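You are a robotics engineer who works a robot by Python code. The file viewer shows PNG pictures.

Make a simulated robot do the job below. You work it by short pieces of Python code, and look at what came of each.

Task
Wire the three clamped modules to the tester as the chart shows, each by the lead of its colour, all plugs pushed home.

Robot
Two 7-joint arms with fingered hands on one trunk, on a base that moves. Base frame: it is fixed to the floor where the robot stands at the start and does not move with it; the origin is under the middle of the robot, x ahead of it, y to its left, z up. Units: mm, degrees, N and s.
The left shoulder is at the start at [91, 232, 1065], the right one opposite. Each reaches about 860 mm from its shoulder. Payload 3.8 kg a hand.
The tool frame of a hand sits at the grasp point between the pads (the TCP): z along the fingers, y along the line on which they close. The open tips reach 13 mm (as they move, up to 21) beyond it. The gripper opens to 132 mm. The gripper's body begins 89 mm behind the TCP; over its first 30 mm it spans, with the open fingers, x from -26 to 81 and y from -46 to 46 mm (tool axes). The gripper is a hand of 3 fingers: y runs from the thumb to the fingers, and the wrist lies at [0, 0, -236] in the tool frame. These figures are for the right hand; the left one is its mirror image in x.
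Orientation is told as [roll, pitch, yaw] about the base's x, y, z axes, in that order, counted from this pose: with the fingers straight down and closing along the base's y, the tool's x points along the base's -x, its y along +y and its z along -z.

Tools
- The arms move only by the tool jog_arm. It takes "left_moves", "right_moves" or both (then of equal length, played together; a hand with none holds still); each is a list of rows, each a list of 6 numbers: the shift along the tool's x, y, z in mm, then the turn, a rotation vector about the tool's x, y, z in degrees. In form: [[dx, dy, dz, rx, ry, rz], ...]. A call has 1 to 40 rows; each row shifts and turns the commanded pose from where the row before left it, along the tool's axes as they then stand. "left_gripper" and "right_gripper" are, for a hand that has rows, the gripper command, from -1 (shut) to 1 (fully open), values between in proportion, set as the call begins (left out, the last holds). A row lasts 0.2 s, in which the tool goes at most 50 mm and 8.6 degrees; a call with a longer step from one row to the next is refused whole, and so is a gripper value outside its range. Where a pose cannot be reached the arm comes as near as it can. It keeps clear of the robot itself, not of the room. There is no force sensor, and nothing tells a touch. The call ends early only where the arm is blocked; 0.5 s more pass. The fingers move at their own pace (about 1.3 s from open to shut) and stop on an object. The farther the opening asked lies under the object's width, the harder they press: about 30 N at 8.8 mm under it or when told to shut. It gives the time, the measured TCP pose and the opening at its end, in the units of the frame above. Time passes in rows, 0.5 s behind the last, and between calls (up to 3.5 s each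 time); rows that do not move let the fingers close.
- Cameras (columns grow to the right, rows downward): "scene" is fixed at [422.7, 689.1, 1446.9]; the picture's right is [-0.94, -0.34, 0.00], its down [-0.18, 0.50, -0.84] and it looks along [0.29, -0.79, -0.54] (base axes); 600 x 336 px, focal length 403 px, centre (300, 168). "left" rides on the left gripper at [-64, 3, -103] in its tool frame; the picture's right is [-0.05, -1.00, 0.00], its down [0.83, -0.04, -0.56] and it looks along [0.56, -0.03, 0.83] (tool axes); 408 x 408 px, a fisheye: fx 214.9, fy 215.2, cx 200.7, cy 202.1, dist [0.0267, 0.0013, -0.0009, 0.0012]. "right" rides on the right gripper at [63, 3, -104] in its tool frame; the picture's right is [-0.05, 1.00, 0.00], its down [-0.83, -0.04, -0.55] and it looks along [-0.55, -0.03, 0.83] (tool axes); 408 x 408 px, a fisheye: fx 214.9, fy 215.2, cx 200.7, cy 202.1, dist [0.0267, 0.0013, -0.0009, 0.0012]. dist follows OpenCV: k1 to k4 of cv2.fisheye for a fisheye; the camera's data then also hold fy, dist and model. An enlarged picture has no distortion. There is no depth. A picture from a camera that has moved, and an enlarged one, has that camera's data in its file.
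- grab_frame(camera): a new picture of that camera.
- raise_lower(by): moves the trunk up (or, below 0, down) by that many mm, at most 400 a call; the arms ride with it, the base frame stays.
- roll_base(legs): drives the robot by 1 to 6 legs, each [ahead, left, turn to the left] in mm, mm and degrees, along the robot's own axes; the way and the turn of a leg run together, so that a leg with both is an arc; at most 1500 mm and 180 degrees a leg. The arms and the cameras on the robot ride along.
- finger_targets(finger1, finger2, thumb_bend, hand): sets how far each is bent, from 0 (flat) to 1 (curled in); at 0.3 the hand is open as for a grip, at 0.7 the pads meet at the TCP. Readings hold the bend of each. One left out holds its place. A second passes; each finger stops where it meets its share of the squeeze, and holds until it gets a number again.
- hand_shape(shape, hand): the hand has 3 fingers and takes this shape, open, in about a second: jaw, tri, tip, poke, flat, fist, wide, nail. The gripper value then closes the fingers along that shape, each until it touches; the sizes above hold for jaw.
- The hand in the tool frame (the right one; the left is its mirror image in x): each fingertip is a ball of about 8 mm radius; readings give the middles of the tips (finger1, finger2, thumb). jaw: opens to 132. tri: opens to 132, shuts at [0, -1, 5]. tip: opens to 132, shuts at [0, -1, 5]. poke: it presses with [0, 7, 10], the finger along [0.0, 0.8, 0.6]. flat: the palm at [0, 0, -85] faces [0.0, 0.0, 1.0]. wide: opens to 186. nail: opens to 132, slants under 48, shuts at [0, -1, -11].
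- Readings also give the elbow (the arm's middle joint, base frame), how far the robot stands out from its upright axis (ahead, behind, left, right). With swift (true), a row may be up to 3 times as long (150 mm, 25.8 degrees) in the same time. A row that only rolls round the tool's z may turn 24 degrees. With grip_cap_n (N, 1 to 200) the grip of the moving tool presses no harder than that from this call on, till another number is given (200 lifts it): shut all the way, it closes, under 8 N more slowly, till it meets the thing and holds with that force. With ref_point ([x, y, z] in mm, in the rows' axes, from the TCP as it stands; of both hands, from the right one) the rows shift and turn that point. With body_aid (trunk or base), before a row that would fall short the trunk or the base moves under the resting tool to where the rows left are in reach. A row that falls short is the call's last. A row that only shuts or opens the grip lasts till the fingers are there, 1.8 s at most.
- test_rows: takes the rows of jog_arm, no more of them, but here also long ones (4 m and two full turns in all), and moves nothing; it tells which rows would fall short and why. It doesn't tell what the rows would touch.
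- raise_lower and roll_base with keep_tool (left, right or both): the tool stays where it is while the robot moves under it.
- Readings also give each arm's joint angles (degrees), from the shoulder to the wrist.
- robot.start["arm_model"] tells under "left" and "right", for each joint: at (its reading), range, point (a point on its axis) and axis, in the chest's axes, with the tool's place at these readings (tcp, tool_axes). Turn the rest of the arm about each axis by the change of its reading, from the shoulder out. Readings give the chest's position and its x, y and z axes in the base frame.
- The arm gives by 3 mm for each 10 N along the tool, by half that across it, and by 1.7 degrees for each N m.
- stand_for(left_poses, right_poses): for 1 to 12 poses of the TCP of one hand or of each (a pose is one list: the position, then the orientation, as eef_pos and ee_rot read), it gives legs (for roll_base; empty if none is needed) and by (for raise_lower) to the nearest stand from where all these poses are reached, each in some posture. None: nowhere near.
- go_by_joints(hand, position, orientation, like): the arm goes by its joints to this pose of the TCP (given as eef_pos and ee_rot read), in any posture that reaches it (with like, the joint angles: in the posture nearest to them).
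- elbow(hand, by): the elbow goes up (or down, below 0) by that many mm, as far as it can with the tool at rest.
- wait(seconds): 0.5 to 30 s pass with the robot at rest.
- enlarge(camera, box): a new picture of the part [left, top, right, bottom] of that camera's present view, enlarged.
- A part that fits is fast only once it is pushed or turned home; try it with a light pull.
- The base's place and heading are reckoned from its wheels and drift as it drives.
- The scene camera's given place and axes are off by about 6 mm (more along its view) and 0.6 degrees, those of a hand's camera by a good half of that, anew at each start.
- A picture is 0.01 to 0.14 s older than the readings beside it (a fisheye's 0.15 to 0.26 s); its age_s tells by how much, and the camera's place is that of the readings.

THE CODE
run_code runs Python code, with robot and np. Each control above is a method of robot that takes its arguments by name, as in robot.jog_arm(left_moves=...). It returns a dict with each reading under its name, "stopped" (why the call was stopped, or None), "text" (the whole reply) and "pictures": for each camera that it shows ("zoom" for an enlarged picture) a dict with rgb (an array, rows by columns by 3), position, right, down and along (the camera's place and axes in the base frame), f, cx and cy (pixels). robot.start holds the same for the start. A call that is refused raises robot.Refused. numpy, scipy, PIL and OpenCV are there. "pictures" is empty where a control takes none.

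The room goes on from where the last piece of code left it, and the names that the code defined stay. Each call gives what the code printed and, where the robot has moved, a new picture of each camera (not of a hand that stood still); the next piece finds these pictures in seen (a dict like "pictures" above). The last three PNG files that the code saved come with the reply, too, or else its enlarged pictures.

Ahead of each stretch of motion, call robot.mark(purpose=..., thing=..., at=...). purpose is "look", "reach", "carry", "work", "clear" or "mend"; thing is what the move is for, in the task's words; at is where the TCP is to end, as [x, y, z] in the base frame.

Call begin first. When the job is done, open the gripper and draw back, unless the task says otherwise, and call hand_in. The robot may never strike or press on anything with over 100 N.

Request:
begin()

```text
The code runs in /workdir/runs/start0.
t: 0.0
left_eef_pos: [462.4, 209.9, 1128.5]
left_ee_rot: [0.0, 0.0, 0.2]
left_gripper_width: 132.1
left_shape: jaw
left_bend: [0.3, 0.3, 0.3]
left_fingertips: [[-11.4, 72.9, 5.6], [12.5, 74.1, 5.0], [0.1, -75.0, 4.3]]
left_joint angles: [146.7, 73.0, -74.6, 90.9, -59.2, 115.2, -31.7]
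left_elbow: [301.2, 419.3, 1222.4]
right_eef_pos: [288.9, -99.2, 1113.2]
right_ee_rot: [0.2, -0.1, -0.1]
right_gripper_width: 131.8
right_shape: jaw
right_bend: [0.3, 0.3, 0.3]
right_fingertips: [[12.3, 73.8, 5.1], [-12.1, 74.1, 4.6], [0.2, -75.1, 3.2]]
right_joint angles: [143.1, 61.4, -50.2, 118.0, 137.4, -110.0, 14.4]
right_elbow: [336.0, -371.2, 1226.5]
trunk travel left (down, up): [-350.0, 132.0]
robot x, y, heading: [-0.5, 2.0, 0.0]
stands out: [549.0, 280.0, 488.0, 441.0]
chest position: [46.2, -0.7, 1050.0]
chest axes: [[0.874, 0.0, -0.4859], [0.0, 1.0, 0.0], [0.4859, 0.0, 0.874]]
at 0 s; pictures: scene, right, left
```

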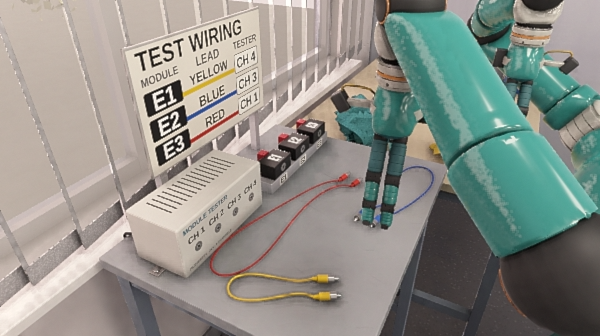

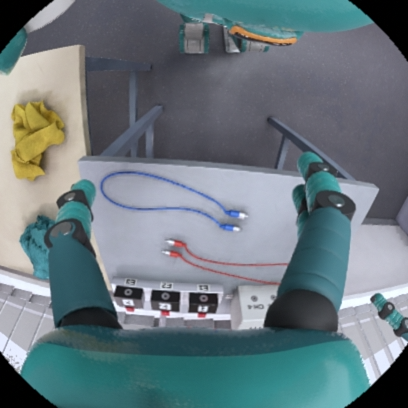

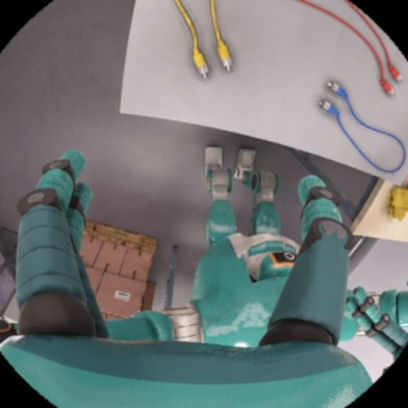

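```python
import numpy as np, cv2, os
from PIL import Image
print(robot.start.keys())
for k,v in robot.start['pictures'].items():
    print(k,{a:(b if a!='rgb' else b.shape) for a,b in v.items()})
print(robot.start['arm_model'])
z1=robot.enlarge(camera='scene',box=[115,0,275,180])
z2=robot.enlarge(camera='scene',box=[240,100,340,200])
z3=robot.enlarge(camera='scene',box=[120,145,270,285])
print({a:(b if a!='rgb' else b.shape) for a,b in z1['pictures']['zoom'].items()})
print(z1['text'])
```

```text
dict_keys(['stopped', 'text', 't', 'left_eef_pos', 'left_ee_rot', 'left_gripper_width', 'left_shape', 'left_bend', 'left_fingertips', 'left_joint angles', 'left_elbow', 'right_eef_pos', 'right_ee_rot', 'right_gripper_width', 'right_shape', 'right_bend', 'right_fingertips', 'right_joint angles', 'right_elbow', 'trunk travel left (down, up)', 'robot x, y, heading', 'stands out', 'chest position', 'chest axes', 'pictures', 'arm_model'])
scene {'position': array([ 422.7,  689.1, 1446.9]), 'right': array([-0.9397, -0.3421,  0.    ]), 'down': array([-0.1837,  0.5046, -0.8436]), 'along': array([ 0.2886, -0.7927, -0.537 ]), 'f': 402.6, 'cx': 300.0, 'cy': 168.0, 'age_s': 0.115, 'rgb': (336, 600, 3)}
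right {'position': array([ 223.1,  -98.2, 1218.7]), 'right': array([0.0533, 0.9985, 0.0031]), 'down': array([ 0.8294, -0.0459,  0.5567]), 'along': array([ 0.556 , -0.0271, -0.8307]), 'f': 214.9, 'cx': 200.7, 'cy': 202.1, 'fy': 215.2, 'dist': array([ 0.0267,  0.0013, -0.0009,  0.0012]), 'model': 'fisheye', 'age_s': 0.222, 'rgb': (408, 408, 3)}
left {'position': array([ 524.6,  214.2, 1231. ]), 'right': array([ 5.340e-02, -9.986e-01,  6.000e-04]), 'down': array([-0.8299, -0.0441,  0.5562]), 'along': array([-0.5553, -0.0302, -0.8311]), 'f': 214.9, 'cx': 200.7, 'cy': 202.1, 'fy': 215.2, 'dist': array([ 0.0267,  0.0013, -0.0009,  0.0012]), 'model': 'fisheye', 'age_s': 0.169, 'rgb': (408, 408, 3)}
{'left': {'at': [146.67, 72.98, -74.61, 90.94, -59.18, 115.16, -31.73], 'range': [[-66.0, 170.0], [-23.0, 147.0], [-147.0, 147.0], [2.0, 144.0], [-164.0, 164.0], [-115.0, 115.0], [-172.0, 172.0]], 'point': [[20.0, 173.9, 0.0], [31.2, 231.8, 35.8], [61.1, 294.8, 102.8], [137.2, 419.4, 277.4], [166.6, 365.1, 355.8], [209.3, 209.6, 478.0], [236.0, 209.6, 429.9]], 'axis': [[0.0, -0.9553, -0.2955], [-0.8355, -0.1624, 0.5249], [-0.3089, -0.6513, -0.6931], [0.9262, -0.0402, -0.375], [-0.2113, 0.7683, -0.6042], [0.7428, 0.528, 0.4117], [-0.4852, 0.0008, 0.8744]], 'slides': [False, False, False, False, False, False, False], 'tcp': [324.0, 209.5, 271.4], 'tool_axes': [[-0.8744, -0.0025, -0.4852], [-0.0018, 1.0, -0.0019], [0.4852, -0.0008, -0.8744]]}, 'right': {'at': [143.09, 61.37, -50.19, 118.02, 137.38, -109.99, 14.42], 'range': [[-66.0, 170.0], [-23.0, 147.0], [-147.0, 147.0], [2.0, 144.0], [-164.0, 164.0], [-115.0, 115.0], [-172.0, 172.0]], 'point': [[20.0, -173.9, 0.0], [32.3, -232.1, 35.1], [73.9, -280.1, 108.0], [165.5, -369.4, 296.2], [138.8, -285.1, 342.3], [63.8, -101.0, 380.2], [90.6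, -100.9, 332.2]], 'axis': [[0.0, -0.9553, 0.2955], [0.7996, -0.1775, -0.5737], [0.4307, -0.4964, 0.7538], [-0.8822, -0.4078, 0.2355], [-0.3705, 0.9097, 0.1875], [0.846, 0.2471, 0.4724], [0.4869, 0.0027, -0.8734]], 'slides': [False, False, False, False, False, False, False], 'tcp': [178.9, -100.4, 173.8], 'tool_axes': [[-0.8734, 0.002, -0.4869], [0.0005, 1.0, 0.0033], [0.4869, 0.0027, -0.8734]]}}
{'position': array([ 422.7,  689.1, 1446.9]), 'right': array([-0.9397, -0.3421,  0.    ]), 'down': array([-0.1837,  0.5046, -0.8436]), 'along': array([ 0.2886, -0.7927, -0.537 ]), 'f': 751.6, 'cx': 496.0, 'cy': 313.6, 'age_s': 0.115, 'rgb': (336, 600, 3)}
1.87 times; it has an f, cx and cy of its own
at 0 s; pictures: 002_zoom.png, 003_zoom.png, 004_zoom.png
```

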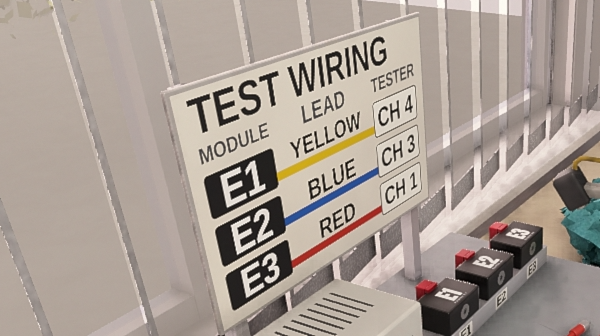

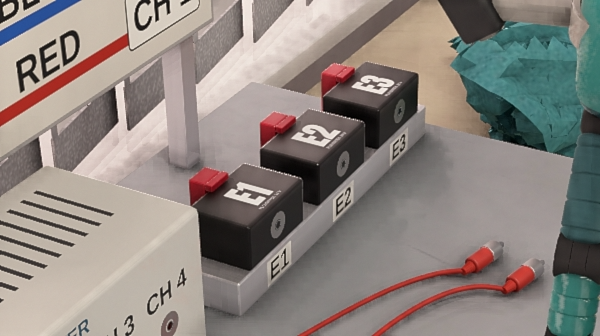

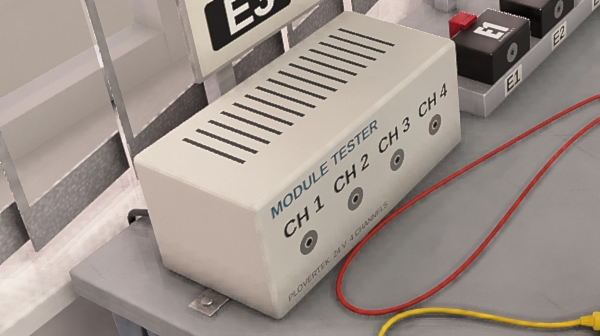

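```python
Z={}
def zoom(name,cam,box):
    r=robot.enlarge(camera=cam,box=box); Z[name]=r['pictures']['zoom']; 
    p=Z[name]; print(name,p['rgb'].shape,{a:b for a,b in p.items() if a!='rgb'})
    return p
zoom('s_yel','scene',[280,260,380,316])
zoom('s_red','scene',[315,165,415,235])
zoom('s_all','scene',[190,150,450,320])
```

```text
s_yel (336, 600, 3) {'position': array([ 422.7,  689.1, 1446.9]), 'right': array([-0.9397, -0.3421,  0.    ]), 'down': array([-0.1837,  0.5046, -0.8436]), 'along': array([ 0.2886, -0.7927, -0.537 ]), 'f': 2415.8, 'cx': 120.0, 'cy': -552.0, 'age_s': 0.115}
s_red (336, 600, 3) {'position': array([ 422.7,  689.1, 1446.9]), 'right': array([-0.9397, -0.3421,  0.    ]), 'down': array([-0.1837,  0.5046, -0.8436]), 'along': array([ 0.2886, -0.7927, -0.537 ]), 'f': 1932.6, 'cx': -12.0, 'cy': 14.4, 'age_s': 0.115}
s_all (336, 600, 3) {'position': array([ 422.7,  689.1, 1446.9]), 'right': array([-0.9397, -0.3421,  0.    ]), 'down': array([-0.1837,  0.5046, -0.8436]), 'along': array([ 0.2886, -0.7927, -0.537 ]), 'f': 795.8, 'cx': 260.5, 'cy': 35.6, 'age_s': 0.115}
at 0 s; pictures: 005_zoom.png, 006_zoom.png, 007_zoom.png
```

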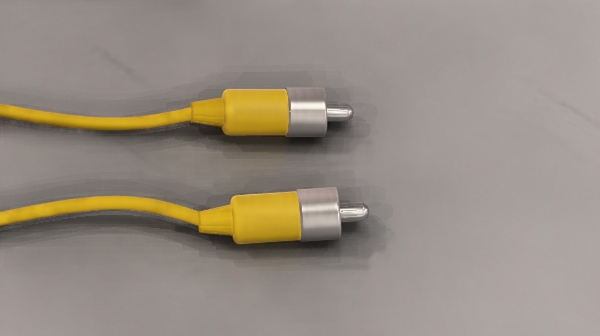

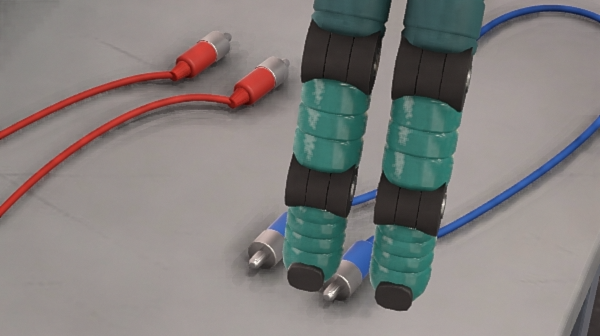

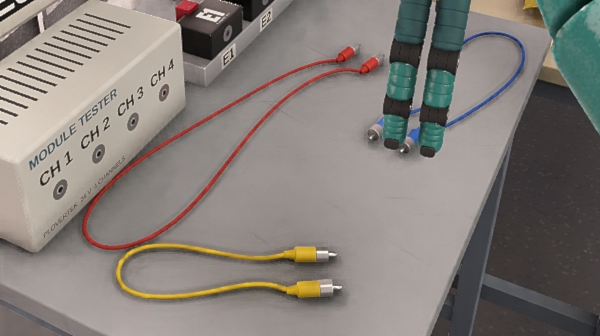

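```python
zoom('r_all','right',[90,150,300,340])
zoom('r_plugs','right',[155,195,260,275])
zoom('r_mod','right',[105,250,275,335])
```

```text
r_all (408, 408, 3) {'position': array([ 223.1,  -98.2, 1218.7]), 'right': array([0.0533, 0.9985, 0.0031]), 'down': array([ 0.8294, -0.0459,  0.5567]), 'along': array([ 0.556 , -0.0271, -0.8307]), 'f': 331.7, 'cx': 217.1, 'cy': 113.3, 'age_s': 0.222}
r_plugs (408, 408, 3) {'position': array([ 223.1,  -98.2, 1218.7]), 'right': array([0.0533, 0.9985, 0.0031]), 'down': array([ 0.8294, -0.0459,  0.5567]), 'along': array([ 0.556 , -0.0271, -0.8307]), 'f': 788.8, 'cx': 176.4, 'cy': 75.0, 'age_s': 0.222}
r_mod (408, 408, 3) {'position': array([ 223.1,  -98.2, 1218.7]), 'right': array([0.0533, 0.9985, 0.0031]), 'down': array([ 0.8294, -0.0459,  0.5567]), 'along': array([ 0.556 , -0.0271, -0.8307]), 'f': 427.5, 'cx': 232.5, 'cy': -6.0, 'age_s': 0.222}
at 0 s; pictures: 008_zoom.png, 009_zoom.png, 010_zoom.png
```

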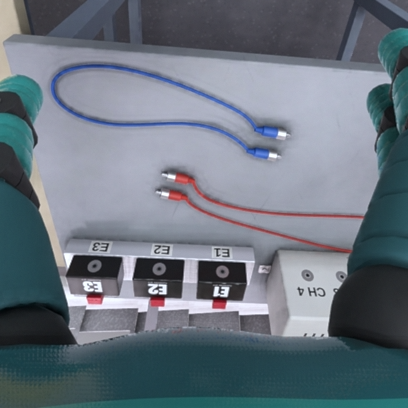

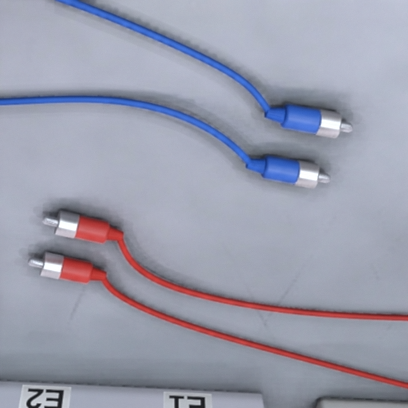

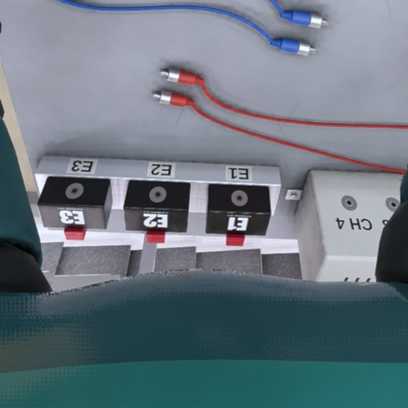

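```python
zoom('l_yel','left',[170,10,255,95])
zoom('l_blue','left',[305,45,405,135])
zoom('l_all','left',[120,0,408,200])
```

```text
l_yel (408, 408, 3) {'position': array([ 524.6,  214.2, 1231. ]), 'right': array([ 5.340e-02, -9.986e-01,  6.000e-04]), 'down': array([-0.8299, -0.0441,  0.5562]), 'along': array([-0.5553, -0.0302, -0.8311]), 'f': 591.4, 'cx': 157.9, 'cy': 727.0, 'age_s': 0.169}
l_blue (408, 408, 3) {'position': array([ 524.6,  214.2, 1231. ]), 'right': array([ 5.340e-02, -9.986e-01,  6.000e-04]), 'down': array([-0.8299, -0.0441,  0.5562]), 'along': array([-0.5553, -0.0302, -0.8311]), 'f': 227.0, 'cx': -79.1, 'cy': 486.7, 'age_s': 0.169}
l_all (408, 408, 3) {'position': array([ 524.6,  214.2, 1231. ]), 'right': array([ 5.340e-02, -9.986e-01,  6.000e-04]), 'down': array([-0.8299, -0.0441,  0.5562]), 'along': array([-0.5553, -0.0302, -0.8311]), 'f': 150.9, 'cx': 84.1, 'cy': 323.4, 'age_s': 0.169}
at 0 s; pictures: 011_zoom.png, 012_zoom.png, 013_zoom.png
```

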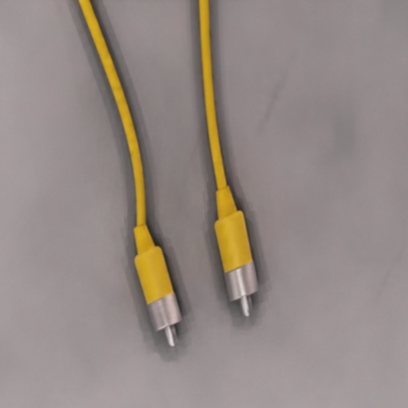

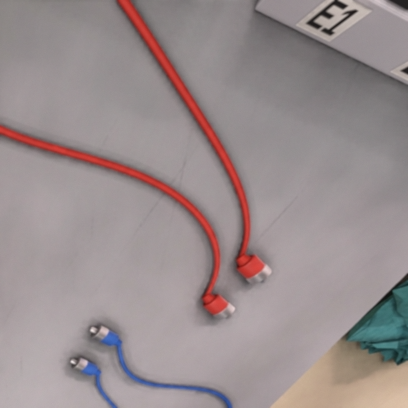

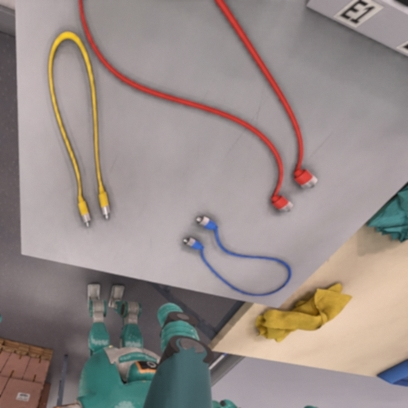

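```python
from scipy.spatial.transform import Rotation as Rot
np.set_printoptions(precision=2,suppress=True,linewidth=150)
Z['z1']=z1['pictures']['zoom'];Z['z2']=z2['pictures']['zoom'];Z['z3']=z3['pictures']['zoom']
def camR(p): return np.array([p['right'],p['down'],p['along']]).T
def ray(p,u,v):
    if p.get('model')=='fisheye':
        K=np.array([[p['f'],0,p['cx']],[0,p['fy'],p['cy']],[0,0,1]])
        xd=(u-p['cx'])/p['f']; yd=(v-p['cy'])/p['fy']; td=np.hypot(xd,yd); t=td; k=p['dist']
        for i in range(20): t=td/(1+k[0]*t**2+k[1]*t**4+k[2]*t**6+k[3]*t**8)
        d=np.array([np.sin(t)*xd/max(td,1e-9),np.sin(t)*yd/max(td,1e-9),np.cos(t)])
    else:
        d=np.array([(u-p['cx'])/p['f'],(v-p['cy'])/p.get('fy',p['f']),1.])
    d=camR(p)@d
    return np.array(p['position'],float),d/np.linalg.norm(d)
def proj(p,X):
    c=camR(p).T@(np.array(X,float)-p['position'])
    if p.get('model')=='fisheye':
        r=np.hypot(c[0],c[1]); t=np.arctan2(r,c[2]); k=p['dist']
        td=t*(1+k[0]*t**2+k[1]*t**4+k[2]*t**6+k[3]*t**8)
        return np.array([p['cx']+p['f']*td*c[0]/max(r,1e-9),p['cy']+p['fy']*td*c[1]/max(r,1e-9)])
    return np.array([p['cx']+p['f']*c[0]/c[2],p['cy']+p['f']*c[1]/c[2]])
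def tri(obs):
    A=np.zeros((3,3));b=np.zeros(3);rs=[]
    for n,u,v in obs:
        o,d=ray(Z[n] if isinstance(n,str) else n,u,v); M=np.eye(3)-np.outer(d,d);A+=M;b+=M@o;rs.append((o,M))
    X=np.linalg.solve(A,b)
    return X,[round(float(np.linalg.norm(M@(X-o))),1) for o,M in rs]
def onz(n,u,v,z):
    o,d=ray(Z[n] if isinstance(n,str) else n,u,v); return o+d*(z-o[2])/d[2]
OBS={'Y1tip':[('s_yel',354,112),('l_yel',247,316)],'Y1back':[('s_yel',191,113),('l_yel',223,188)],
'Y2tip':[('s_yel',369,210),('l_yel',172,346)],'Y2back':[('s_yel',199,222),('l_yel',140,227)],
'BAtip':[('s_red',327,298),('r_plugs',353,129),('l_blue',73,361)],'BBtip':[('s_red',253,265),('r_plugs',330,180),('l_blue',92,328)],
'RAtip':[('s_red',288,62),('r_plugs',43,221)],'RAback':[('s_red',231,102),('r_plugs',122,235),('l_blue',207,298)],
'RBtip':[('s_red',230,36),('r_plugs',29,262)],'RBback':[('s_red',172,76),('r_plugs',105,276),('l_blue',242,261)],
'E1':[('z2',279,224),('r_mod',239,198)],'E2':[('z2',343,164),('r_mod',157,194)],'E3':[('z2',399,110),('r_mod',74,191)],
'CH4':[('z3',435,124),('r_mod',349,203)],'CH3':[('z3',397,159),('r_mod',393,204)]}
P0={}
for k,o in OBS.items():
    X,e=tri(o);P0[k]=X;print(k,X,e)
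```

```text
Y1tip [533.72 169.19 865.22] [0.3, 0.3]
Y1back [581.54 186.91 865.01] [0.3, 0.3]
Y2tip [518.96 206.44 867.41] [0.3, 0.3]
Y2back [566.02 224.83 863.35] [0.5, 0.5]
BAtip [507.68  -8.67 855.84] [1.9, 1.7, 2.9]
BBtip [546.54 -19.49 855.18] [0.6, 2.0, 2.4]
RAtip [ 571.19 -199.42  854.13] [2.0, 2.0]
RAback [ 587.18 -150.78  854.06] [3.1, 1.5, 3.7]
RBtip [ 607.5  -214.06  854.19] [2.0, 2.0]
RBback [ 623.15 -165.45  854.38] [4.1, 2.2, 4.7]
E1 [ 761.   -116.63  897.54] [2.0, 2.0]
E2 [ 747.53 -223.8   895.78] [2.4, 2.4]
E3 [ 732.99 -330.06  896.53] [2.5, 2.5]
CH4 [781.89  29.84 898.03] [1.3, 1.3]
CH3 [790.72  89.78 897.22] [0.5, 0.5]
at 0 s; pictures: none, as the robot has not moved
```

```python
zoom('s_ch','scene',[175,195,275,251])
zoom('s_e','scene',[245,125,345,181])
zoom('r_ch','right',[225,265,293,333])
```

```text
s_ch (336, 600, 3) {'position': array([ 422.7,  689.1, 1446.9]), 'right': array([-0.94, -0.34,  0.  ]), 'down': array([-0.18,  0.5 , -0.84]), 'along': array([ 0.29, -0.79, -0.54]), 'f': 2415.8, 'cx': 750.0, 'cy': -162.0, 'age_s': 0.115}
s_e (336, 600, 3) {'position': array([ 422.7,  689.1, 1446.9]), 'right': array([-0.94, -0.34,  0.  ]), 'down': array([-0.18,  0.5 , -0.84]), 'along': array([ 0.29, -0.79, -0.54]), 'f': 2415.8, 'cx': 330.0, 'cy': 258.0, 'age_s': 0.115}
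r_ch (408, 408, 3) {'position': array([ 223.1,  -98.2, 1218.7]), 'right': array([0.05, 1.  , 0.  ]), 'down': array([ 0.83, -0.05,  0.56]), 'along': array([ 0.56, -0.03, -0.83]), 'f': 937.1, 'cx': -94.7, 'cy': -282.3, 'age_s': 0.222}
at 0 s; pictures: 014_zoom.png, 015_zoom.png, 016_zoom.png
```

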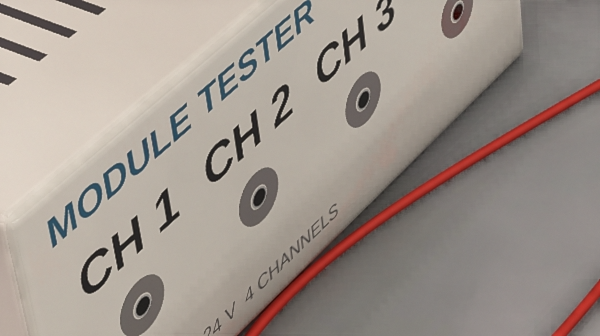

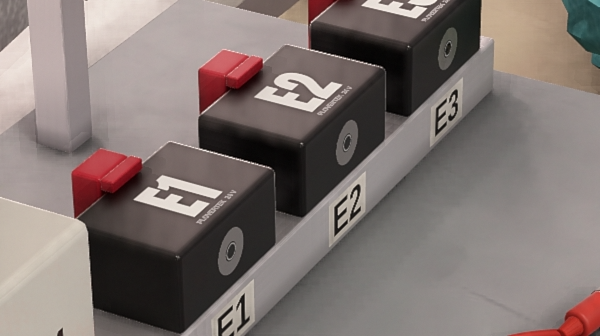

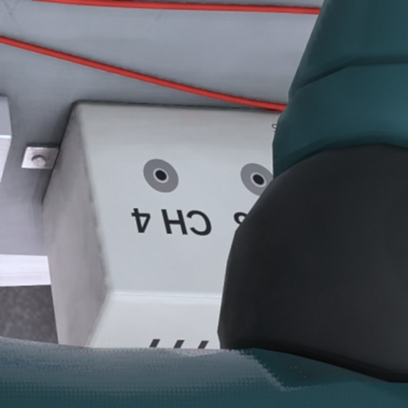

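```python
Z['S0']=robot.start['pictures']['scene'];Z['R0']=robot.start['pictures']['right'];Z['L0']=robot.start['pictures']['left']
zt=848
print('table corners', onz('R0',80,159,zt), onz('R0',378,186,zt), onz('L0',121,113,zt), onz('S0',101,259,zt), onz('S0',447,166,zt))
print('feet',onz('L0',213,148,0),onz('L0',246,150,0),onz('R0',194,53,0))
print('tester', onz('S0',186,279,zt), onz('S0',262,204,zt), onz('S0',137,254,zt))
AM=robot.start['arm_model']
def fk(hand,q,chest_p,chest_R,allpts=False):
    m=AM[hand];R=np.eye(3);t=np.zeros(3);pts=[];axs=[]
    for i in range(7):
        p=np.array(m['point'][i]);a=np.array(m['axis'][i]);a=a/np.linalg.norm(a)
        pts.append(chest_p+chest_R@(R@p+t));axs.append(chest_R@R@a)
        Ri=Rot.from_rotvec(a*np.radians(q[i]-m['at'][i])).as_matrix()
        t=t+R@(p-Ri@p);R=R@Ri
    T=np.array(m['tool_axes']).T
    pos=chest_p+chest_R@(R@np.array(m['tcp'])+t);Rt=chest_R@R@T
    return (pos,Rt,np.array(pts),np.array(axs)) if allpts else (pos,Rt)
R_DOWN=np.diag([-1.,1,-1])
def rpy2R(r): return Rot.from_euler('xyz',r,degrees=True).as_matrix()@R_DOWN
def R2rpy(R): return Rot.from_matrix(R@R_DOWN.T).as_euler('xyz',degrees=True)
cp=np.array(robot.start['chest position']);cR=np.array(robot.start['chest axes']).T
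for h in ['left','right']:
    p,R,pts,ax=fk(h,robot.start[h+'_joint angles'],cp,cR,True);print(h,p,R2rpy(R));print(pts)
# reach checks
for name,poses in {'R all':dict(right_poses=[[735,-113,902,0,0,-7.5],[710,-327,902,0,0,-7.5],[758,33,902,0,0,-7.5],[785,211,902,0,0,-7.5]]),
  'R mods':dict(right_poses=[[735,-113,902,0,0,-7.5],[710,-327,902,0,0,-7.5]]),
  'L ch':dict(left_poses=[[758,33,902,0,0,172.5],[785,211,902,0,0,172.5]])}.items():
    print(name,robot.stand_for(**poses))
```

```text
table corners [ 352.93 -348.72  848.  ] [447.43 335.14 848.  ] [455.1  355.15 848.  ] [1008.33  269.73  848.  ] [ 362.45 -345.15  848.  ]
feet [ 95.82 116.57   0.  ] [ 98.   -86.02   0.  ] [ 106.84 -123.15    0.  ]
tester [814.95 255.86 848.  ] [775.59 -10.38 848.  ] [948.63 232.82 848.  ]
left [ 461.29  209.08 1130.12] [-0.05  0.02  0.22]
[[  63.68  173.2  1040.28]
 [  90.86  231.1  1066.14]
 [ 149.51  294.12 1110.19]
 [ 300.77  418.77 1225.87]
 [ 364.56  364.55 1280.19]
 [ 461.3   209.18 1366.43]
 [ 461.3   209.18 1311.41]]
right [ 287.04 -101.23 1115.09] [ 0.16 -0.05 -0.13]
[[  63.68 -174.6  1040.28]
 [  91.48 -232.8  1064.99]
 [ 163.23 -280.84 1108.49]
 [ 334.67 -370.24 1228.49]
 [ 333.8  -285.96 1281.79]
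 [ 286.79 -101.85 1351.41]
 [ 286.88 -101.74 1296.44]]
R all {'stopped': None, 'text': 'legs: [[150.0, 150.0, 0.0], [0.0, 0.0, 30.0]]\nby: 0.0', 'legs': [[150.0, 150.0, 0.0], [0.0, 0.0, 30.0]], 'by': 0.0, 'pictures': {}}
R mods {'stopped': None, 'text': 'legs: [[150.0, 75.0, 0.0]]\nby: 0.0', 'legs': [[150.0, 75.0, 0.0]], 'by': 0.0, 'pictures': {}}
L ch {'stopped': None, 'text': 'legs: [[225.0, 0.0, 0.0]]\nby: 0.0', 'legs': [[225.0, 0.0, 0.0]], 'by': 0.0, 'pictures': {}}
at 0 s; pictures: scene
```

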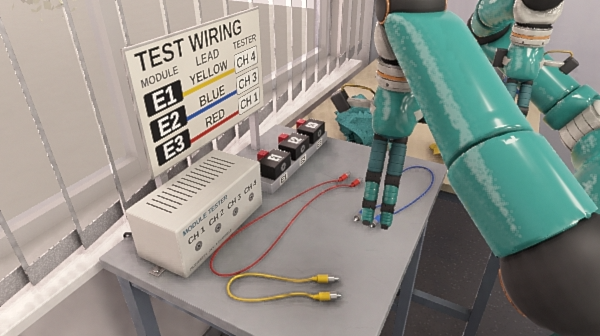

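```python
def Rz(a): return Rot.from_euler('z',a,degrees=True).as_matrix()
def Ry(a): return Rot.from_euler('y',a,degrees=True).as_matrix()
def gripR(yaw,tilt=0): return Rz(yaw)@Ry(-tilt)@R_DOWN   # tilt>0: fingers point ahead (to the pin)
def rows_from(poses,p0,R0):
    rows=[];p,R=np.array(p0,float),R0
    for q,Q in poses:
        rows.append(list(R.T@(np.array(q)-p))+list(np.degrees(Rot.from_matrix(R.T@Q).as_rotvec())));p,R=np.array(q,float),Q
    return [[float(x) for x in r] for r in rows]
print(gripR(0,10)[:,2])
def tobase(p,yaw,b):
    return Rz(-b[2])@(np.array(p,float)-[b[0],b[1],0]),yaw-b[2]
T={'Y1':([553,176,866],-160),'Y2':([538,214,866],-160),'CH4':([760,33,904],-8),'E1':([739,-114,904],-8),
   'RA':([578,-178,866],-108),'RB':([614,-193,866],-108),'CH1':([785,211,904],-8),'E3':([711,-327,904],-8),
   'BA':([501,-30,866],73),'BB':([540,-40,866],73),'CH3':([769,93,904],-8),'E2':([725,-221,904],-8)}
p0=np.array(robot.start['right_eef_pos']);R0=rpy2R(robot.start['right_ee_rot'])
for b in [(200,100,0),(180,130,10),(170,150,20)]:
    print('BASE',b)
    sh=np.array([b[0],b[1],0])+Rz(b[2])@np.array([91,-232,1065])
    print({k:int(np.linalg.norm(np.array(v[0])-236*gripR(v[1],4)[:,2]-sh)) for k,v in T.items()})
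    for seq in [['Y1','CH4','Y2','E1'],['RA','CH1','RB','E3'],['BB','CH3','BA','E2']]:
        poses=[];y_prev=0
        for k in seq:
            p,y=tobase(*T[k],b)
            poses.append((p+[0,0,60],gripR(y,4)));poses.append((p,gripR(y,4)))
        r=robot.test_rows(right_moves=rows_from(poses,p0,R0))
        print(seq,r['text'])
```

```text
[ 0.17  0.   -0.98]
BASE (200, 100, 0)
{'Y1': 420, 'Y2': 440, 'CH4': 488, 'E1': 438, 'RA': 295, 'RB': 333, 'CH1': 594, 'E3': 453, 'BA': 225, 'BB': 258, 'CH3': 519, 'E2': 433}
['Y1', 'CH4', 'Y2', 'E1'] every row is in reach
right fingertips at the last pose, as now bent (base frame): [[536.0, -141.0, 899.0], [560.0, -144.0, 900.0], [527.0, -290.0, 901.0]]
['RA', 'CH1', 'RB', 'E3'] every row is in reach
right fingertips at the last pose, as now bent (base frame): [[508.0, -354.0, 899.0], [532.0, -357.0, 901.0], [499.0, -503.0, 901.0]]
['BB', 'CH3', 'BA', 'E2'] right hand would fall short: row 6, 7 (row 6: joint 4, 6 at its end (1 is at the shoulder); short by 59.0 mm and 0.0 degrees; another posture of the arm reaches the last pose; with body_aid the robot looks for a place from which the rows are in reach)
right fingertips at the last pose, as now bent (base frame): [[522.0, -248.0, 899.0], [546.0, -251.0, 901.0], [513.0, -397.0, 901.0]]
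BASE (180, 130, 10)
{'Y1': 371, 'Y2': 389, 'CH4': 455, 'E1': 420, 'RA': 286, 'RB': 325, 'CH1': 551, 'E3': 460, 'BA': 193, 'BB': 229, 'CH3': 482, 'E2': 427}
['Y1', 'CH4', 'Y2', 'E1'] every row is in reach
right fingertips at the last pose, as now bent (base frame): [[518.0, -265.0, 899.0], [541.0, -272.0, 901.0], [484.0, -410.0, 901.0]]
['RA', 'CH1', 'RB', 'E3'] every row is in reach
right fingertips at the last pose, as now bent (base frame): [[454.0, -470.0, 899.0], [477.0, -477.0, 901.0], [419.0, -615.0, 901.0]]
['BB', 'CH3', 'BA', 'E2'] right hand would fall short: row 2, 5, 6, 7 (row 2: joint 4, 6 at its end (1 is at the shoulder); short by 37.0 mm and 0.0 degrees; another posture of the arm reaches the last pose; with body_aid the robot looks for a place from which the rows are in reach)
right fingertips at the last pose, as now bent (base frame): [[486.0, -368.0, 899.0], [509.0, -375.0, 901.0], [451.0, -513.0, 901.0]]
BASE (170, 150, 20)
{'Y1': 321, 'Y2': 338, 'CH4': 421, 'E1': 401, 'RA': 280, 'RB': 319, 'CH1': 506, 'E3': 466, 'BA': 165, 'BB': 204, 'CH3': 444, 'E2': 422}
['Y1', 'CH4', 'Y2', 'E1'] every row is in reach
right fingertips at the last pose, as now bent (base frame): [[467.0, -373.0, 899.0], [488.0, -385.0, 901.0], [408.0, -511.0, 901.0]]
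['RA', 'CH1', 'RB', 'E3'] every row is in reach
right fingertips at the last pose, as now bent (base frame): [[368.0, -564.0, 899.0], [389.0, -575.0, 901.0], [309.0, -701.0, 901.0]]
['BB', 'CH3', 'BA', 'E2'] right hand would fall short: row 2, 5, 6, 7 (row 2: joint 4 at its end (1 is at the shoulder); short by 40.0 mm and 0.0 degrees; another posture of the arm reaches the last pose; with body_aid the robot looks for a place from which the rows are in reach)
right fingertips at the last pose, as now bent (base frame): [[417.0, -469.0, 899.0], [439.0, -480.0, 901.0], [358.0, -606.0, 901.0]]
at 0 s; pictures: scene
```

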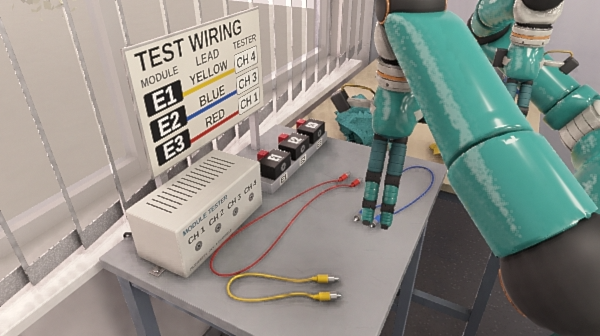

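```python
def path_poses(pa,Ra,pb,Rb,yawa=None,yawb=None,n=8):
    return
import re
for b in [(200,100,0),(190,80,0),(180,90,0),(200,60,0),(220,40,0),(170,120,0),(150,170,0),(200,40,5),(200,0,10),(230,0,0)]:
    print('BASE',b)
    sh=np.array([b[0],b[1],0])+Rz(b[2])@np.array([91,-232,1065])
    print({k:int(np.linalg.norm(np.array(v[0])-236*gripR(v[1],4)[:,2]-sh)) for k,v in T.items() if k in('CH1','BA')})
    for seq in [['RA','CH1','RB','E3'],['BB','CH3','BA','E2'],['BA','CH3','BB','E2']]:
        poses=[];y_prev=0
        for k in seq:
            p,y=tobase(*T[k],b)
            poses.append((p+[0,0,50],gripR(y,4)));poses.append((p,gripR(y,4)));poses.append((p+[0,0,50],gripR(y,4)))
        r=robot.test_rows(right_moves=rows_from(poses,p0,R0))
        print('  ',seq,r['text'].split('\n')[0][:170])
```

```text
BASE (200, 100, 0)
{'CH1': 594, 'BA': 225}
   ['RA', 'CH1', 'RB', 'E3'] every row is in reach
   ['BB', 'CH3', 'BA', 'E2'] right hand would fall short: row 7, 8, 9 (row 7: joint 4 at its end (1 is at the shoulder); short by 7.0 mm and 2.0 degrees; another posture of the arm reaches the last p
   ['BA', 'CH3', 'BB', 'E2'] right hand would fall short: row 1, 2, 3 (row 1: joint 4, 6 at its end (1 is at the shoulder); short by 8.0 mm and 3.0 degrees; another posture of the arm reaches the las
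BASE (190, 80, 0)
{'CH1': 613, 'BA': 242}
   ['RA', 'CH1', 'RB', 'E3'] every row is in reach
   ['BB', 'CH3', 'BA', 'E2'] every row is in reach
   ['BA', 'CH3', 'BB', 'E2'] right hand would fall short: row 2 (row 2: joint 4, 6 at its end (1 is at the shoulder); short by 10.0 mm and 0.0 degrees; another posture of the arm reaches the last pos
BASE (180, 90, 0)
{'CH1': 616, 'BA': 247}
   ['RA', 'CH1', 'RB', 'E3'] every row is in reach
   ['BB', 'CH3', 'BA', 'E2'] every row is in reach
   ['BA', 'CH3', 'BB', 'E2'] every row is in reach
BASE (200, 60, 0)
{'CH1': 618, 'BA': 243}
   ['RA', 'CH1', 'RB', 'E3'] right hand would fall short: row 6 (row 6: the arm is stretched; short by 10.0 mm and 0.0 degrees; another posture of the arm reaches the last pose; with body_aid the rob
   ['BB', 'CH3', 'BA', 'E2'] every row is in reach
   ['BA', 'CH3', 'BB', 'E2'] right hand would fall short: row 2 (row 2: joint 4, 6 at its end (1 is at the shoulder); short by 7.0 mm and 0.0 degrees; another posture of the arm reaches the last pose
BASE (220, 40, 0)
{'CH1': 615, 'BA': 238}
   ['RA', 'CH1', 'RB', 'E3'] right hand would fall short: row 6 (row 6: the arm would meet the other arm; short by 11.0 mm and 0.0 degrees; another posture of the arm reaches the last pose; with body
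   ['BB', 'CH3', 'BA', 'E2'] right hand would fall short: row 8 (row 8: joint 4, 6 at its end (1 is at the shoulder); short by 20.0 mm and 0.0 degrees; another posture of the arm reaches the last pos
   ['BA', 'CH3', 'BB', 'E2'] right hand would fall short: row 2 (row 2: joint 4, 6 at its end (1 is at the shoulder); short by 29.0 mm and 0.0 degrees; another posture of the arm reaches the last pos
BASE (170, 120, 0)
{'CH1': 607, 'BA': 247}
   ['RA', 'CH1', 'RB', 'E3'] every row is in reach
   ['BB', 'CH3', 'BA', 'E2'] every row is in reach
   ['BA', 'CH3', 'BB', 'E2'] every row is in reach
BASE (150, 170, 0)
{'CH1': 599, 'BA': 258}
   ['RA', 'CH1', 'RB', 'E3'] every row is in reach
   ['BB', 'CH3', 'BA', 'E2'] every row is in reach
   ['BA', 'CH3', 'BB', 'E2'] every row is in reach
BASE (200, 40, 5)
{'CH1': 610, 'BA': 233}
   ['RA', 'CH1', 'RB', 'E3'] every row is in reach
   ['BB', 'CH3', 'BA', 'E2'] right hand would fall short: row 8 (row 8: joint 4, 6 at its end (1 is at the shoulder); short by 40.0 mm and 0.0 degrees; another posture of the arm reaches the last pos
   ['BA', 'CH3', 'BB', 'E2'] right hand would fall short: row 2 (row 2: joint 4, 6 at its end (1 is at the shoulder); short by 41.0 mm and 0.0 degrees; another posture of the arm reaches the last pos
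BASE (200, 0, 10)
{'CH1': 616, 'BA': 238}
   ['RA', 'CH1', 'RB', 'E3'] every row is in reach
   ['BB', 'CH3', 'BA', 'E2'] right hand would fall short: row 8 (row 8: joint 4, 6 at its end (1 is at the shoulder); short by 26.0 mm and 0.0 degrees; another posture of the arm reaches the last pos
   ['BA', 'CH3', 'BB', 'E2'] right hand would fall short: row 2 (row 2: joint 4, 6 at its end (1 is at the shoulder); short by 31.0 mm and 0.0 degrees; another posture of the arm reaches the last pos
BASE (230, 0, 0)
{'CH1': 635, 'BA': 258}
   ['RA', 'CH1', 'RB', 'E3'] right hand would fall short: row 4, 5, 6, 7 (row 4: the arm would meet the other arm; short by 149.0 mm and 33.0 degrees; another posture of the arm reaches the last pose
   ['BB', 'CH3', 'BA', 'E2'] every row is in reach
   ['BA', 'CH3', 'BB', 'E2'] every row is in reach
at 0 s; pictures: scene
```

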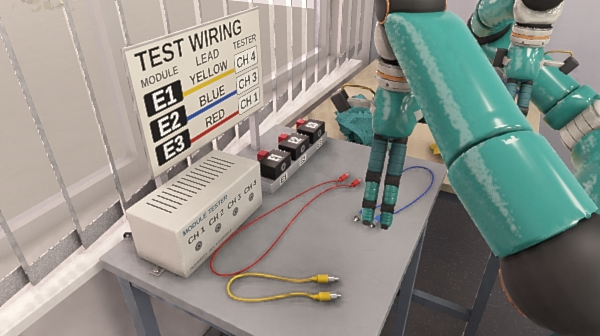

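```python
LOG=[]
def show(r,hands=('right',)):
    print('t',r['t'],'stopped',r['stopped'])
    cp=np.array(r['chest position']);cR=np.array(r['chest axes']).T
    for h in hands:
        p,R=fk(h,r[h+'_joint angles'],cp,cR)
        print(h,r[h+'_eef_pos'],r[h+'_ee_rot'],'w',r[h+'_gripper_width'],'| fk',p,R2rpy(R))
        print('  tips',r[h+'_fingertips'],'bend',r[h+'_bend']);print('  q',r[h+'_joint angles'],'elbow',r[h+'_elbow'])
    print('chest',r['chest position'],'base',r['robot x, y, heading'])
robot.mark(purpose='reach',thing='yellow lead (stand at the bench)',at=[449,81,1113])
r=robot.roll_base(legs=[[160,180,0]]);LOG.append(r)
print(r['text'])
```

```text
t: 2.6
left_eef_pos: [621.2, 388.0, 1129.1]
left_ee_rot: [-0.1, 0.2, -0.2]
left_gripper_width: 132.1
left_shape: jaw
left_bend: [0.3, 0.3, 0.3]
left_fingertips: [[-11.4, 72.9, 5.6], [12.5, 74.1, 5.0], [0.1, -75.0, 4.3]]
left_joint angles: [146.7, 73.0, -74.6, 90.9, -59.2, 115.2, -31.7]
left_elbow: [461.1, 597.2, 1226.8]
right_eef_pos: [445.9, 78.5, 1114.5]
right_ee_rot: [0.1, 0.0, -0.4]
right_gripper_width: 131.8
right_shape: jaw
right_bend: [0.3, 0.3, 0.3]
right_fingertips: [[12.3, 73.8, 5.1], [-12.1, 74.1, 4.6], [0.2, -75.1, 3.2]]
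right_joint angles: [143.1, 61.4, -50.2, 118.0, 137.4, -110.0, 14.4]
right_elbow: [491.7, -189.6, 1228.5]
trunk travel left (down, up): [-350.0, 132.0]
robot x, y, heading: [155.5, 179.3, -0.2]
stands out: [549.0, 280.0, 488.0, 441.0]
chest position: [205.8, 178.8, 1048.7]
chest axes: [[0.8739, -0.0048, -0.4861], [0.0053, 1.0, -0.0002], [0.486, -0.0024, 0.8739]]
at 3 s; pictures: scene, right, left
```

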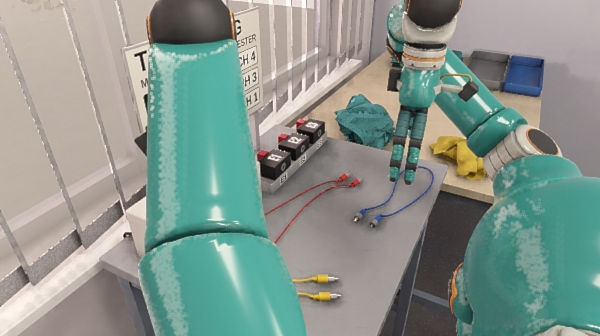

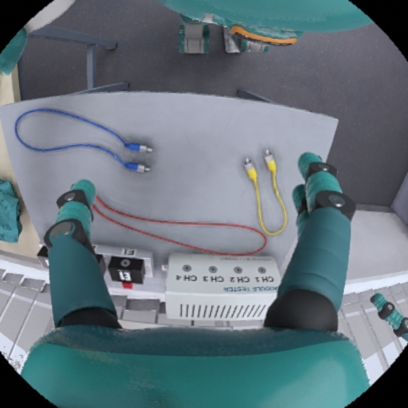

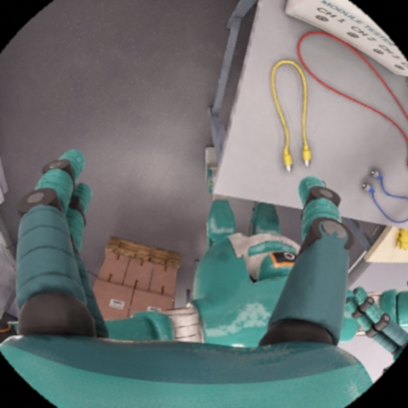

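```python
Z['R1']=r['pictures']['right'];Z['L1']=r['pictures']['left']
zoom('r1_yel','right',[226,130,294,198])
zoom('r1_ch','right',[165,225,280,340])
zoom('r1_blue','right',[105,125,173,193])
```

```text
Traceback (most recent call last):
  File "code11", line 1, in <module>
    Z['R1']=r['pictures']['right'];Z['L1']=r['pictures']['left']
            ~~~~~~~~~~~~~^^^^^^^^^
KeyError: 'right'
at 3 s; pictures: none, as the robot has not moved
```

```python
zoom('l1_yel','left',[264,122,332,190])
zoom('s1_blue','scene',[320,190,420,246])
zoom('r1_e1','right',[92,232,160,300])
```

```text
l1_yel (408, 408, 3) {'position': array([ 685.6,  391.4, 1229.8]), 'right': array([ 0.05, -1.  ,  0.  ]), 'down': array([-0.83, -0.04,  0.56]), 'along': array([-0.56, -0.03, -0.83]), 'f': 960.5, 'cx': -291.1, 'cy': 444.5, 'age_s': 0.199}
s1_blue (336, 600, 3) {'position': array([ 422.7,  689.1, 1446.9]), 'right': array([-0.94, -0.34,  0.  ]), 'down': array([-0.18,  0.5 , -0.84]), 'along': array([ 0.29, -0.79, -0.54]), 'f': 2415.8, 'cx': -120.0, 'cy': -132.0, 'age_s': 0.111}
r1_e1 (408, 408, 3) {'position': array([ 381.1,   80.6, 1219.1]), 'right': array([0.06, 1.  , 0.  ]), 'down': array([ 0.83, -0.05,  0.56]), 'along': array([ 0.55, -0.03, -0.83]), 'f': 1022.9, 'cx': 604.8, 'cy': -140.7, 'age_s': 0.218}
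at 3 s; pictures: 064_zoom.png, 065_zoom.png, 066_zoom.png
```

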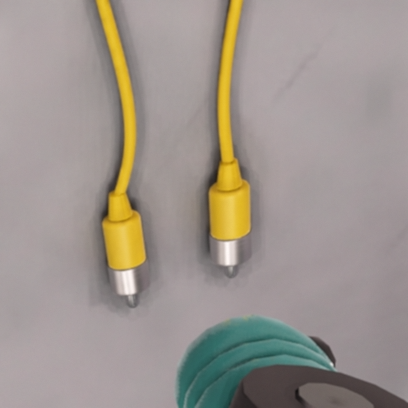

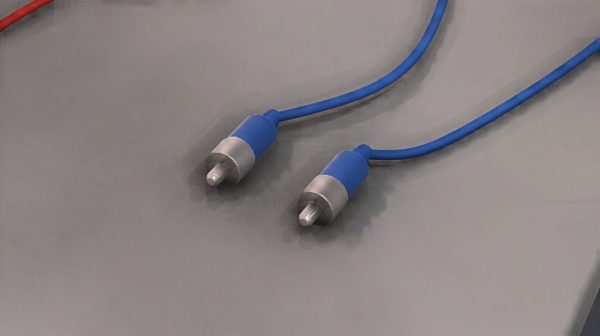

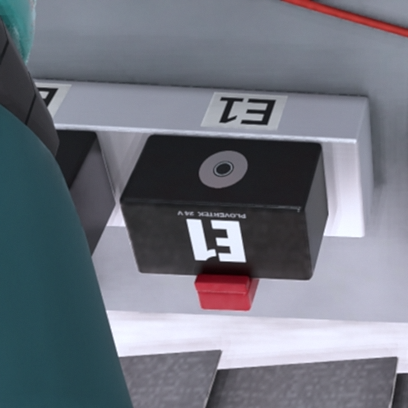

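```python
print(seen.keys())
Z['R1']=robot.grab_frame(camera='right')['pictures']['right'];Z['L1']=robot.grab_frame(camera='left')['pictures']['left']
zoom('r1_yel','right',[226,130,294,198])
zoom('r1_ch','right',[165,225,280,340])
zoom('r1_blue','right',[105,125,173,193])
show(r,('right','left'))
```

```text
dict_keys(['scene', 'right', 'left'])
r1_yel (408, 408, 3) {'position': array([ 381.1,   80.6, 1219.1]), 'right': array([0.06, 1.  , 0.  ]), 'down': array([ 0.83, -0.05,  0.56]), 'along': array([ 0.55, -0.03, -0.83]), 'f': 1131.6, 'cx': -134.2, 'cy': 423.5, 'age_s': 0.218}
r1_ch (408, 408, 3) {'position': array([ 381.1,   80.6, 1219.1]), 'right': array([0.06, 1.  , 0.  ]), 'down': array([ 0.83, -0.05,  0.56]), 'along': array([ 0.55, -0.03, -0.83]), 'f': 612.3, 'cx': 126.4, 'cy': -65.8, 'age_s': 0.218}
r1_blue (408, 408, 3) {'position': array([ 381.1,   80.6, 1219.1]), 'right': array([0.06, 1.  , 0.  ]), 'down': array([ 0.83, -0.05,  0.56]), 'along': array([ 0.55, -0.03, -0.83]), 'f': 1115.2, 'cx': 552.3, 'cy': 449.8, 'age_s': 0.218}
t 2.6 stopped None
right [445.9, 78.5, 1114.5] [0.1, 0.0, -0.4] w 131.8 | fk [ 446.11   77.   1113.76] [ 0.15 -0.04 -0.44]
  tips [[12.3, 73.8, 5.1], [-12.1, 74.1, 4.6], [0.2, -75.1, 3.2]] bend [0.3, 0.3, 0.3]
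  q [143.1, 61.4, -50.2, 118.0, 137.4, -110.0, 14.4] elbow [491.7, -189.6, 1228.5]
left [621.2, 388.0, 1129.1] [-0.1, 0.2, -0.2] w 132.1 | fk [ 622.    386.37 1128.69] [-0.06  0.03 -0.09]
  tips [[-11.4, 72.9, 5.6], [12.5, 74.1, 5.0], [0.1, -75.0, 4.3]] bend [0.3, 0.3, 0.3]
  q [146.7, 73.0, -74.6, 90.9, -59.2, 115.2, -31.7] elbow [461.1, 597.2, 1226.8]
chest [205.8, 178.8, 1048.7] base [155.5, 179.3, -0.2]
at 3 s; pictures: 069_zoom.png, 070_zoom.png, 071_zoom.png
```

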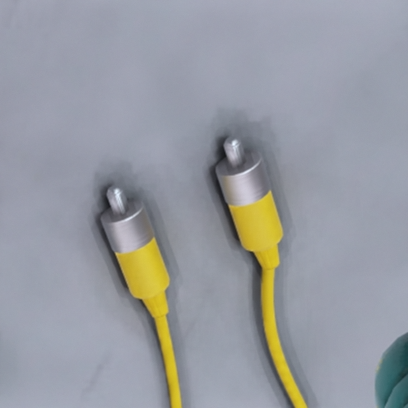

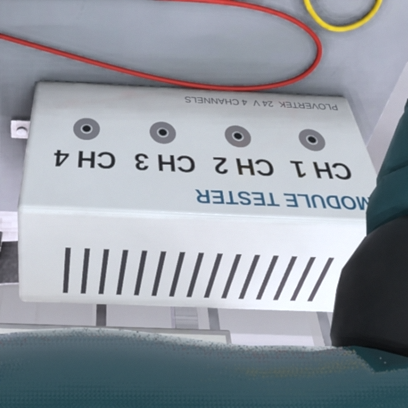

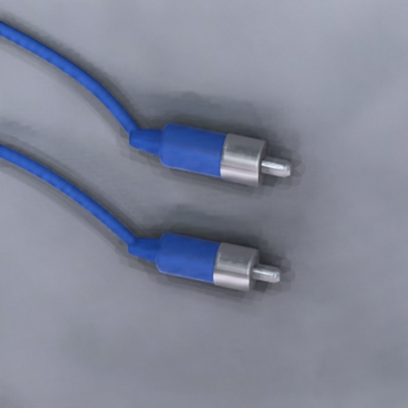

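```python
from scipy.optimize import least_squares
def campose_key(p): return tuple(np.round(p['position'],1))
def which(n): return {'s':'scene','z':'scene','r':'right','l':'left'}[n[0].lower()]
STAND0={campose_key(Z['R0']),campose_key(Z['L0'])}
def orth(R):
    U,_,Vt=np.linalg.svd(R);return U@Vt
def corrected(p,mount,view=None,drift=None):
    R=orth(camR(p));pos=np.array(p['position'],float)
    pos=pos+R@mount[:3];R=R@Rot.from_rotvec(np.radians(mount[3:6])).as_matrix()
    if view is not None:
        pos=pos+view[:3];R=Rot.from_rotvec(np.radians(view[3:6])).as_matrix()@R
    if drift is not None:
        Q=Rz(drift[2]);pos=Q@pos+[drift[0],drift[1],0];R=Q@R
    q=dict(p);q['position']=pos;q['right'],q['down'],q['along']=R.T;return q
def bundle(OBS,extra=None,verbose=True,sv=(0.8,0.1)):
    names=list(OBS);views=sorted({campose_key(Z[n]) for o in OBS.values() for n,*_ in o if which(n)!='scene'})
    X0=np.array([tri([x[:3] for x in OBS[k]])[0] for k in names])
    nv=len(views);x0=np.r_[np.zeros(21+6*nv),X0.ravel()]
    def unpack(x):
        return {'scene':x[:6],'right':x[6:12],'left':x[12:18]},x[18:21],{v:x[21+6*i:27+6*i] for i,v in enumerate(views)},dict(zip(names,x[21+6*nv:].reshape(-1,3)))
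    def cam(n,M,D,V):
        k=campose_key(Z[n]);return corrected(Z[n],M[which(n)],V.get(k),D if k in STAND0 else None)
    def res(x,det=False):
        M,D,V,P=unpack(x);out=[M['scene']/[6,6,9,.6,.6,.6],M['right']/[3.5,3.5,4.5,.35,.35,.35],M['left']/[3.5,3.5,4.5,.35,.35,.35],D/[4,4,.4]]
        for v in V.values(): out.append(v/([sv[0]]*3+[sv[1]]*3))
        C={};dd={}
        for k in names:
            for n,u,v,*s in OBS[k]:
                if n not in C:C[n]=cam(n,M,D,V)
                e=proj(C[n],P[k])-[u,v];out.append(e/(s[0] if s else 1.2));dd[(k,n)]=e
        if extra: out.append(extra(P))
        return dd if det else np.concatenate(out)
    s=least_squares(res,x0,loss='soft_l1',f_scale=2.5)
    M,D,V,P=unpack(s.x)
    if verbose:
        print('cost',s.cost);print(M,D)
        for k,v in V.items():print(k,v)
        dd=res(s.x,True)
        for k in names: print(k,P[k],[ (n,round(float(np.linalg.norm(dd[(k,n)])),1)) for n,*_ in OBS[k]])
    return M,D,V,P
OBS={'Y1tip':[('s_yel',346,112),('l_yel',246,312),('r1_yel',114,194),('l1_yel',231,271)],'Y1back':[('s_yel',191,113),('l_yel',223,188),('r1_yel',160,313),('l1_yel',229,162)],
'Y2tip':[('s_yel',361,210),('l_yel',171,342),('r1_yel',232,146),('l1_yel',132,300)],'Y2back':[('s_yel',199,222),('l_yel',140,227),('r1_yel',269,265),('l1_yel',118,194)],
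'BAtip':[('s1_blue',306,219),('r_plugs',348,128),('r1_blue',284,170)],'BBtip':[('s1_blue',213,179),('r_plugs',325,179),('r1_blue',274,276)],
'BAback':[('s1_blue',365,152,2),('r_plugs',268,113),('r1_blue',131,138)],'BBback':[('s1_blue',274,117,2),('r_plugs',249,163),('r1_blue',130,246)],
'RAtip':[('s_red',284,65,2),('r_plugs',48,222)],'RAback':[('s_red',233,101,2),('r_plugs',122,235)],
'RBtip':[('s_red',226,39,2),('r_plugs',34,263)],'RBback':[('s_red',174,75,2),('r_plugs',105,276)],
'E1':[('s_e',231,251),('r_mod',239,198),('r1_e1',223.5,169)],'E2':[('s_e',347,142),('r_mod',157,194)],'E3':[('s_e',448,48),('r_mod',74,191)],
'CH4':[('s_ch',457,12),('r_ch',161,175.5),('r1_ch',87,129)],'CH3':[('s_ch',363,99),('r_ch',258.5,179.5),('r1_ch',162.5,132.5)],
'CH2':[('s_ch',258.5,197),('r1_ch',237.5,136)],'CH1':[('s_ch',142,304),('r1_ch',312.5,139.5)]}
def extra(P):
    zs=np.array([P[k][2] for k in P if k.endswith('tip') or k.endswith('back')]);c=np.array([P[k][2] for k in P if k[:2]=='CH']);e=np.array([P[k][2] for k in ['E1','E2','E3']])
    return np.r_[(zs-zs.mean())/0.7,(c-c.mean())/.1,(e-e.mean())/.1]
M,D,V,P=bundle(OBS,extra)
for a,b in [('CH1','CH2'),('CH2','CH3'),('CH3','CH4'),('CH4','E1'),('E1','E2'),('E2','E3')]:
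    d=P[a]-P[b];print(a,b,np.linalg.norm(d),np.degrees(np.arctan2(d[1],d[0]))-90)
for k in ['Y1','Y2','BA','BB','RA','RB']:
    d=P[k+'tip']-P[k+'back'];print(k,np.linalg.norm(d),np.degrees(np.arctan2(d[1],d[0])))
```

```text
cost 15.804390561908043
{'scene': array([ 1.59,  1.  , -3.39,  0.28,  0.2 ,  0.09]), 'right': array([ 2.53,  0.11, -0.51,  0.01,  0.3 ,  0.16]), 'left': array([ 3.  , -0.6 , -0.06, -0.22,  0.28,  0.02])} [-1.   -2.06 -0.01]
(np.float64(223.1), np.float64(-98.2), np.float64(1218.7)) [-0.16  0.18 -0.04  0.02  0.03  0.02]
(np.float64(381.1), np.float64(80.6), np.float64(1219.1)) [ 0.17 -0.06  0.06  0.01 -0.03 -0.02]
(np.float64(524.6), np.float64(214.2), np.float64(1231.0)) [ 0.12 -0.26 -0.13 -0.03 -0.01  0.02]
(np.float64(685.6), np.float64(391.4), np.float64(1229.8)) [-0.09  0.12  0.11  0.01  0.03 -0.01]
Y1tip [534.11 161.6  859.97] [('s_yel', 0.2), ('l_yel', 1.0), ('r1_yel', 0.5), ('l1_yel', 0.7)]
Y1back [579.97 179.95 861.43] [('s_yel', 0.3), ('l_yel', 1.4), ('r1_yel', 1.4), ('l1_yel', 1.2)]
Y2tip [519.31 199.   860.86] [('s_yel', 1.3), ('l_yel', 1.5), ('r1_yel', 0.2), ('l1_yel', 1.1)]
Y2back [564.43 217.96 859.45] [('s_yel', 1.2), ('l_yel', 0.6), ('r1_yel', 0.7), ('l1_yel', 0.5)]
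BAtip [504.26  -9.91 860.32] [('s1_blue', 0.2), ('r_plugs', 0.7), ('r1_blue', 0.5)]
BBtip [541.99 -20.87 860.32] [('s1_blue', 0.2), ('r_plugs', 1.2), ('r1_blue', 0.8)]
BAback [490.5  -56.95 860.5 ] [('s1_blue', 0.9), ('r_plugs', 0.9), ('r1_blue', 0.7)]
BBback [527.72 -67.55 860.06] [('s1_blue', 2.0), ('r_plugs', 0.9), ('r1_blue', 0.7)]
RAtip [ 566.29 -192.45  860.61] [('s_red', 1.8), ('r_plugs', 0.9)]
RAback [ 582.41 -147.83  860.29] [('s_red', 2.2), ('r_plugs', 1.1)]
RBtip [ 602.2  -206.79  860.62] [('s_red', 1.2), ('r_plugs', 0.7)]
RBback [ 618.96 -162.27  860.23] [('s_red', 1.0), ('r_plugs', 0.6)]
E1 [ 754.16 -113.56  902.91] [('s_e', 0.1), ('r_mod', 0.4), ('r1_e1', 0.2)]
E2 [ 739.08 -219.28  902.9 ] [('s_e', 0.1), ('r_mod', 0.5)]
E3 [ 723.67 -324.28  902.91] [('s_e', 0.2), ('r_mod', 0.4)]
CH4 [775.54  31.58 902.89] [('s_ch', 0.4), ('r_ch', 0.4), ('r1_ch', 0.2)]
CH3 [784.29  91.29 902.89] [('s_ch', 0.0), ('r_ch', 0.3), ('r1_ch', 0.3)]
CH2 [792.98 151.35 902.88] [('s_ch', 0.3), ('r1_ch', 0.6)]
CH1 [801.96 210.97 902.9 ] [('s_ch', 0.5), ('r1_ch', 0.8)]
CH1 CH2 60.2920650916241 -8.564678368043275
CH2 CH3 60.684280878048305 -8.234238851616624
CH3 CH4 60.35275825489314 -8.340670879233002
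CH4 E1 146.7033837674004 -8.378461434530394
E1 E2 106.78934657219418 -8.117067828276447
E2 E3 106.12908957394075 -8.353801482037142
Y1 49.41568243194019 -158.1899445459549
Y2 48.96796335630828 -157.20805030848177
BA 49.0105811971391 73.6955624860682
BB 48.810192560096134 72.99837200910821
RA 47.44736205094412 -109.87177586996464
RB 47.57427516787676 -110.63214113578888
at 3 s; pictures: none, as the robot has not moved
```

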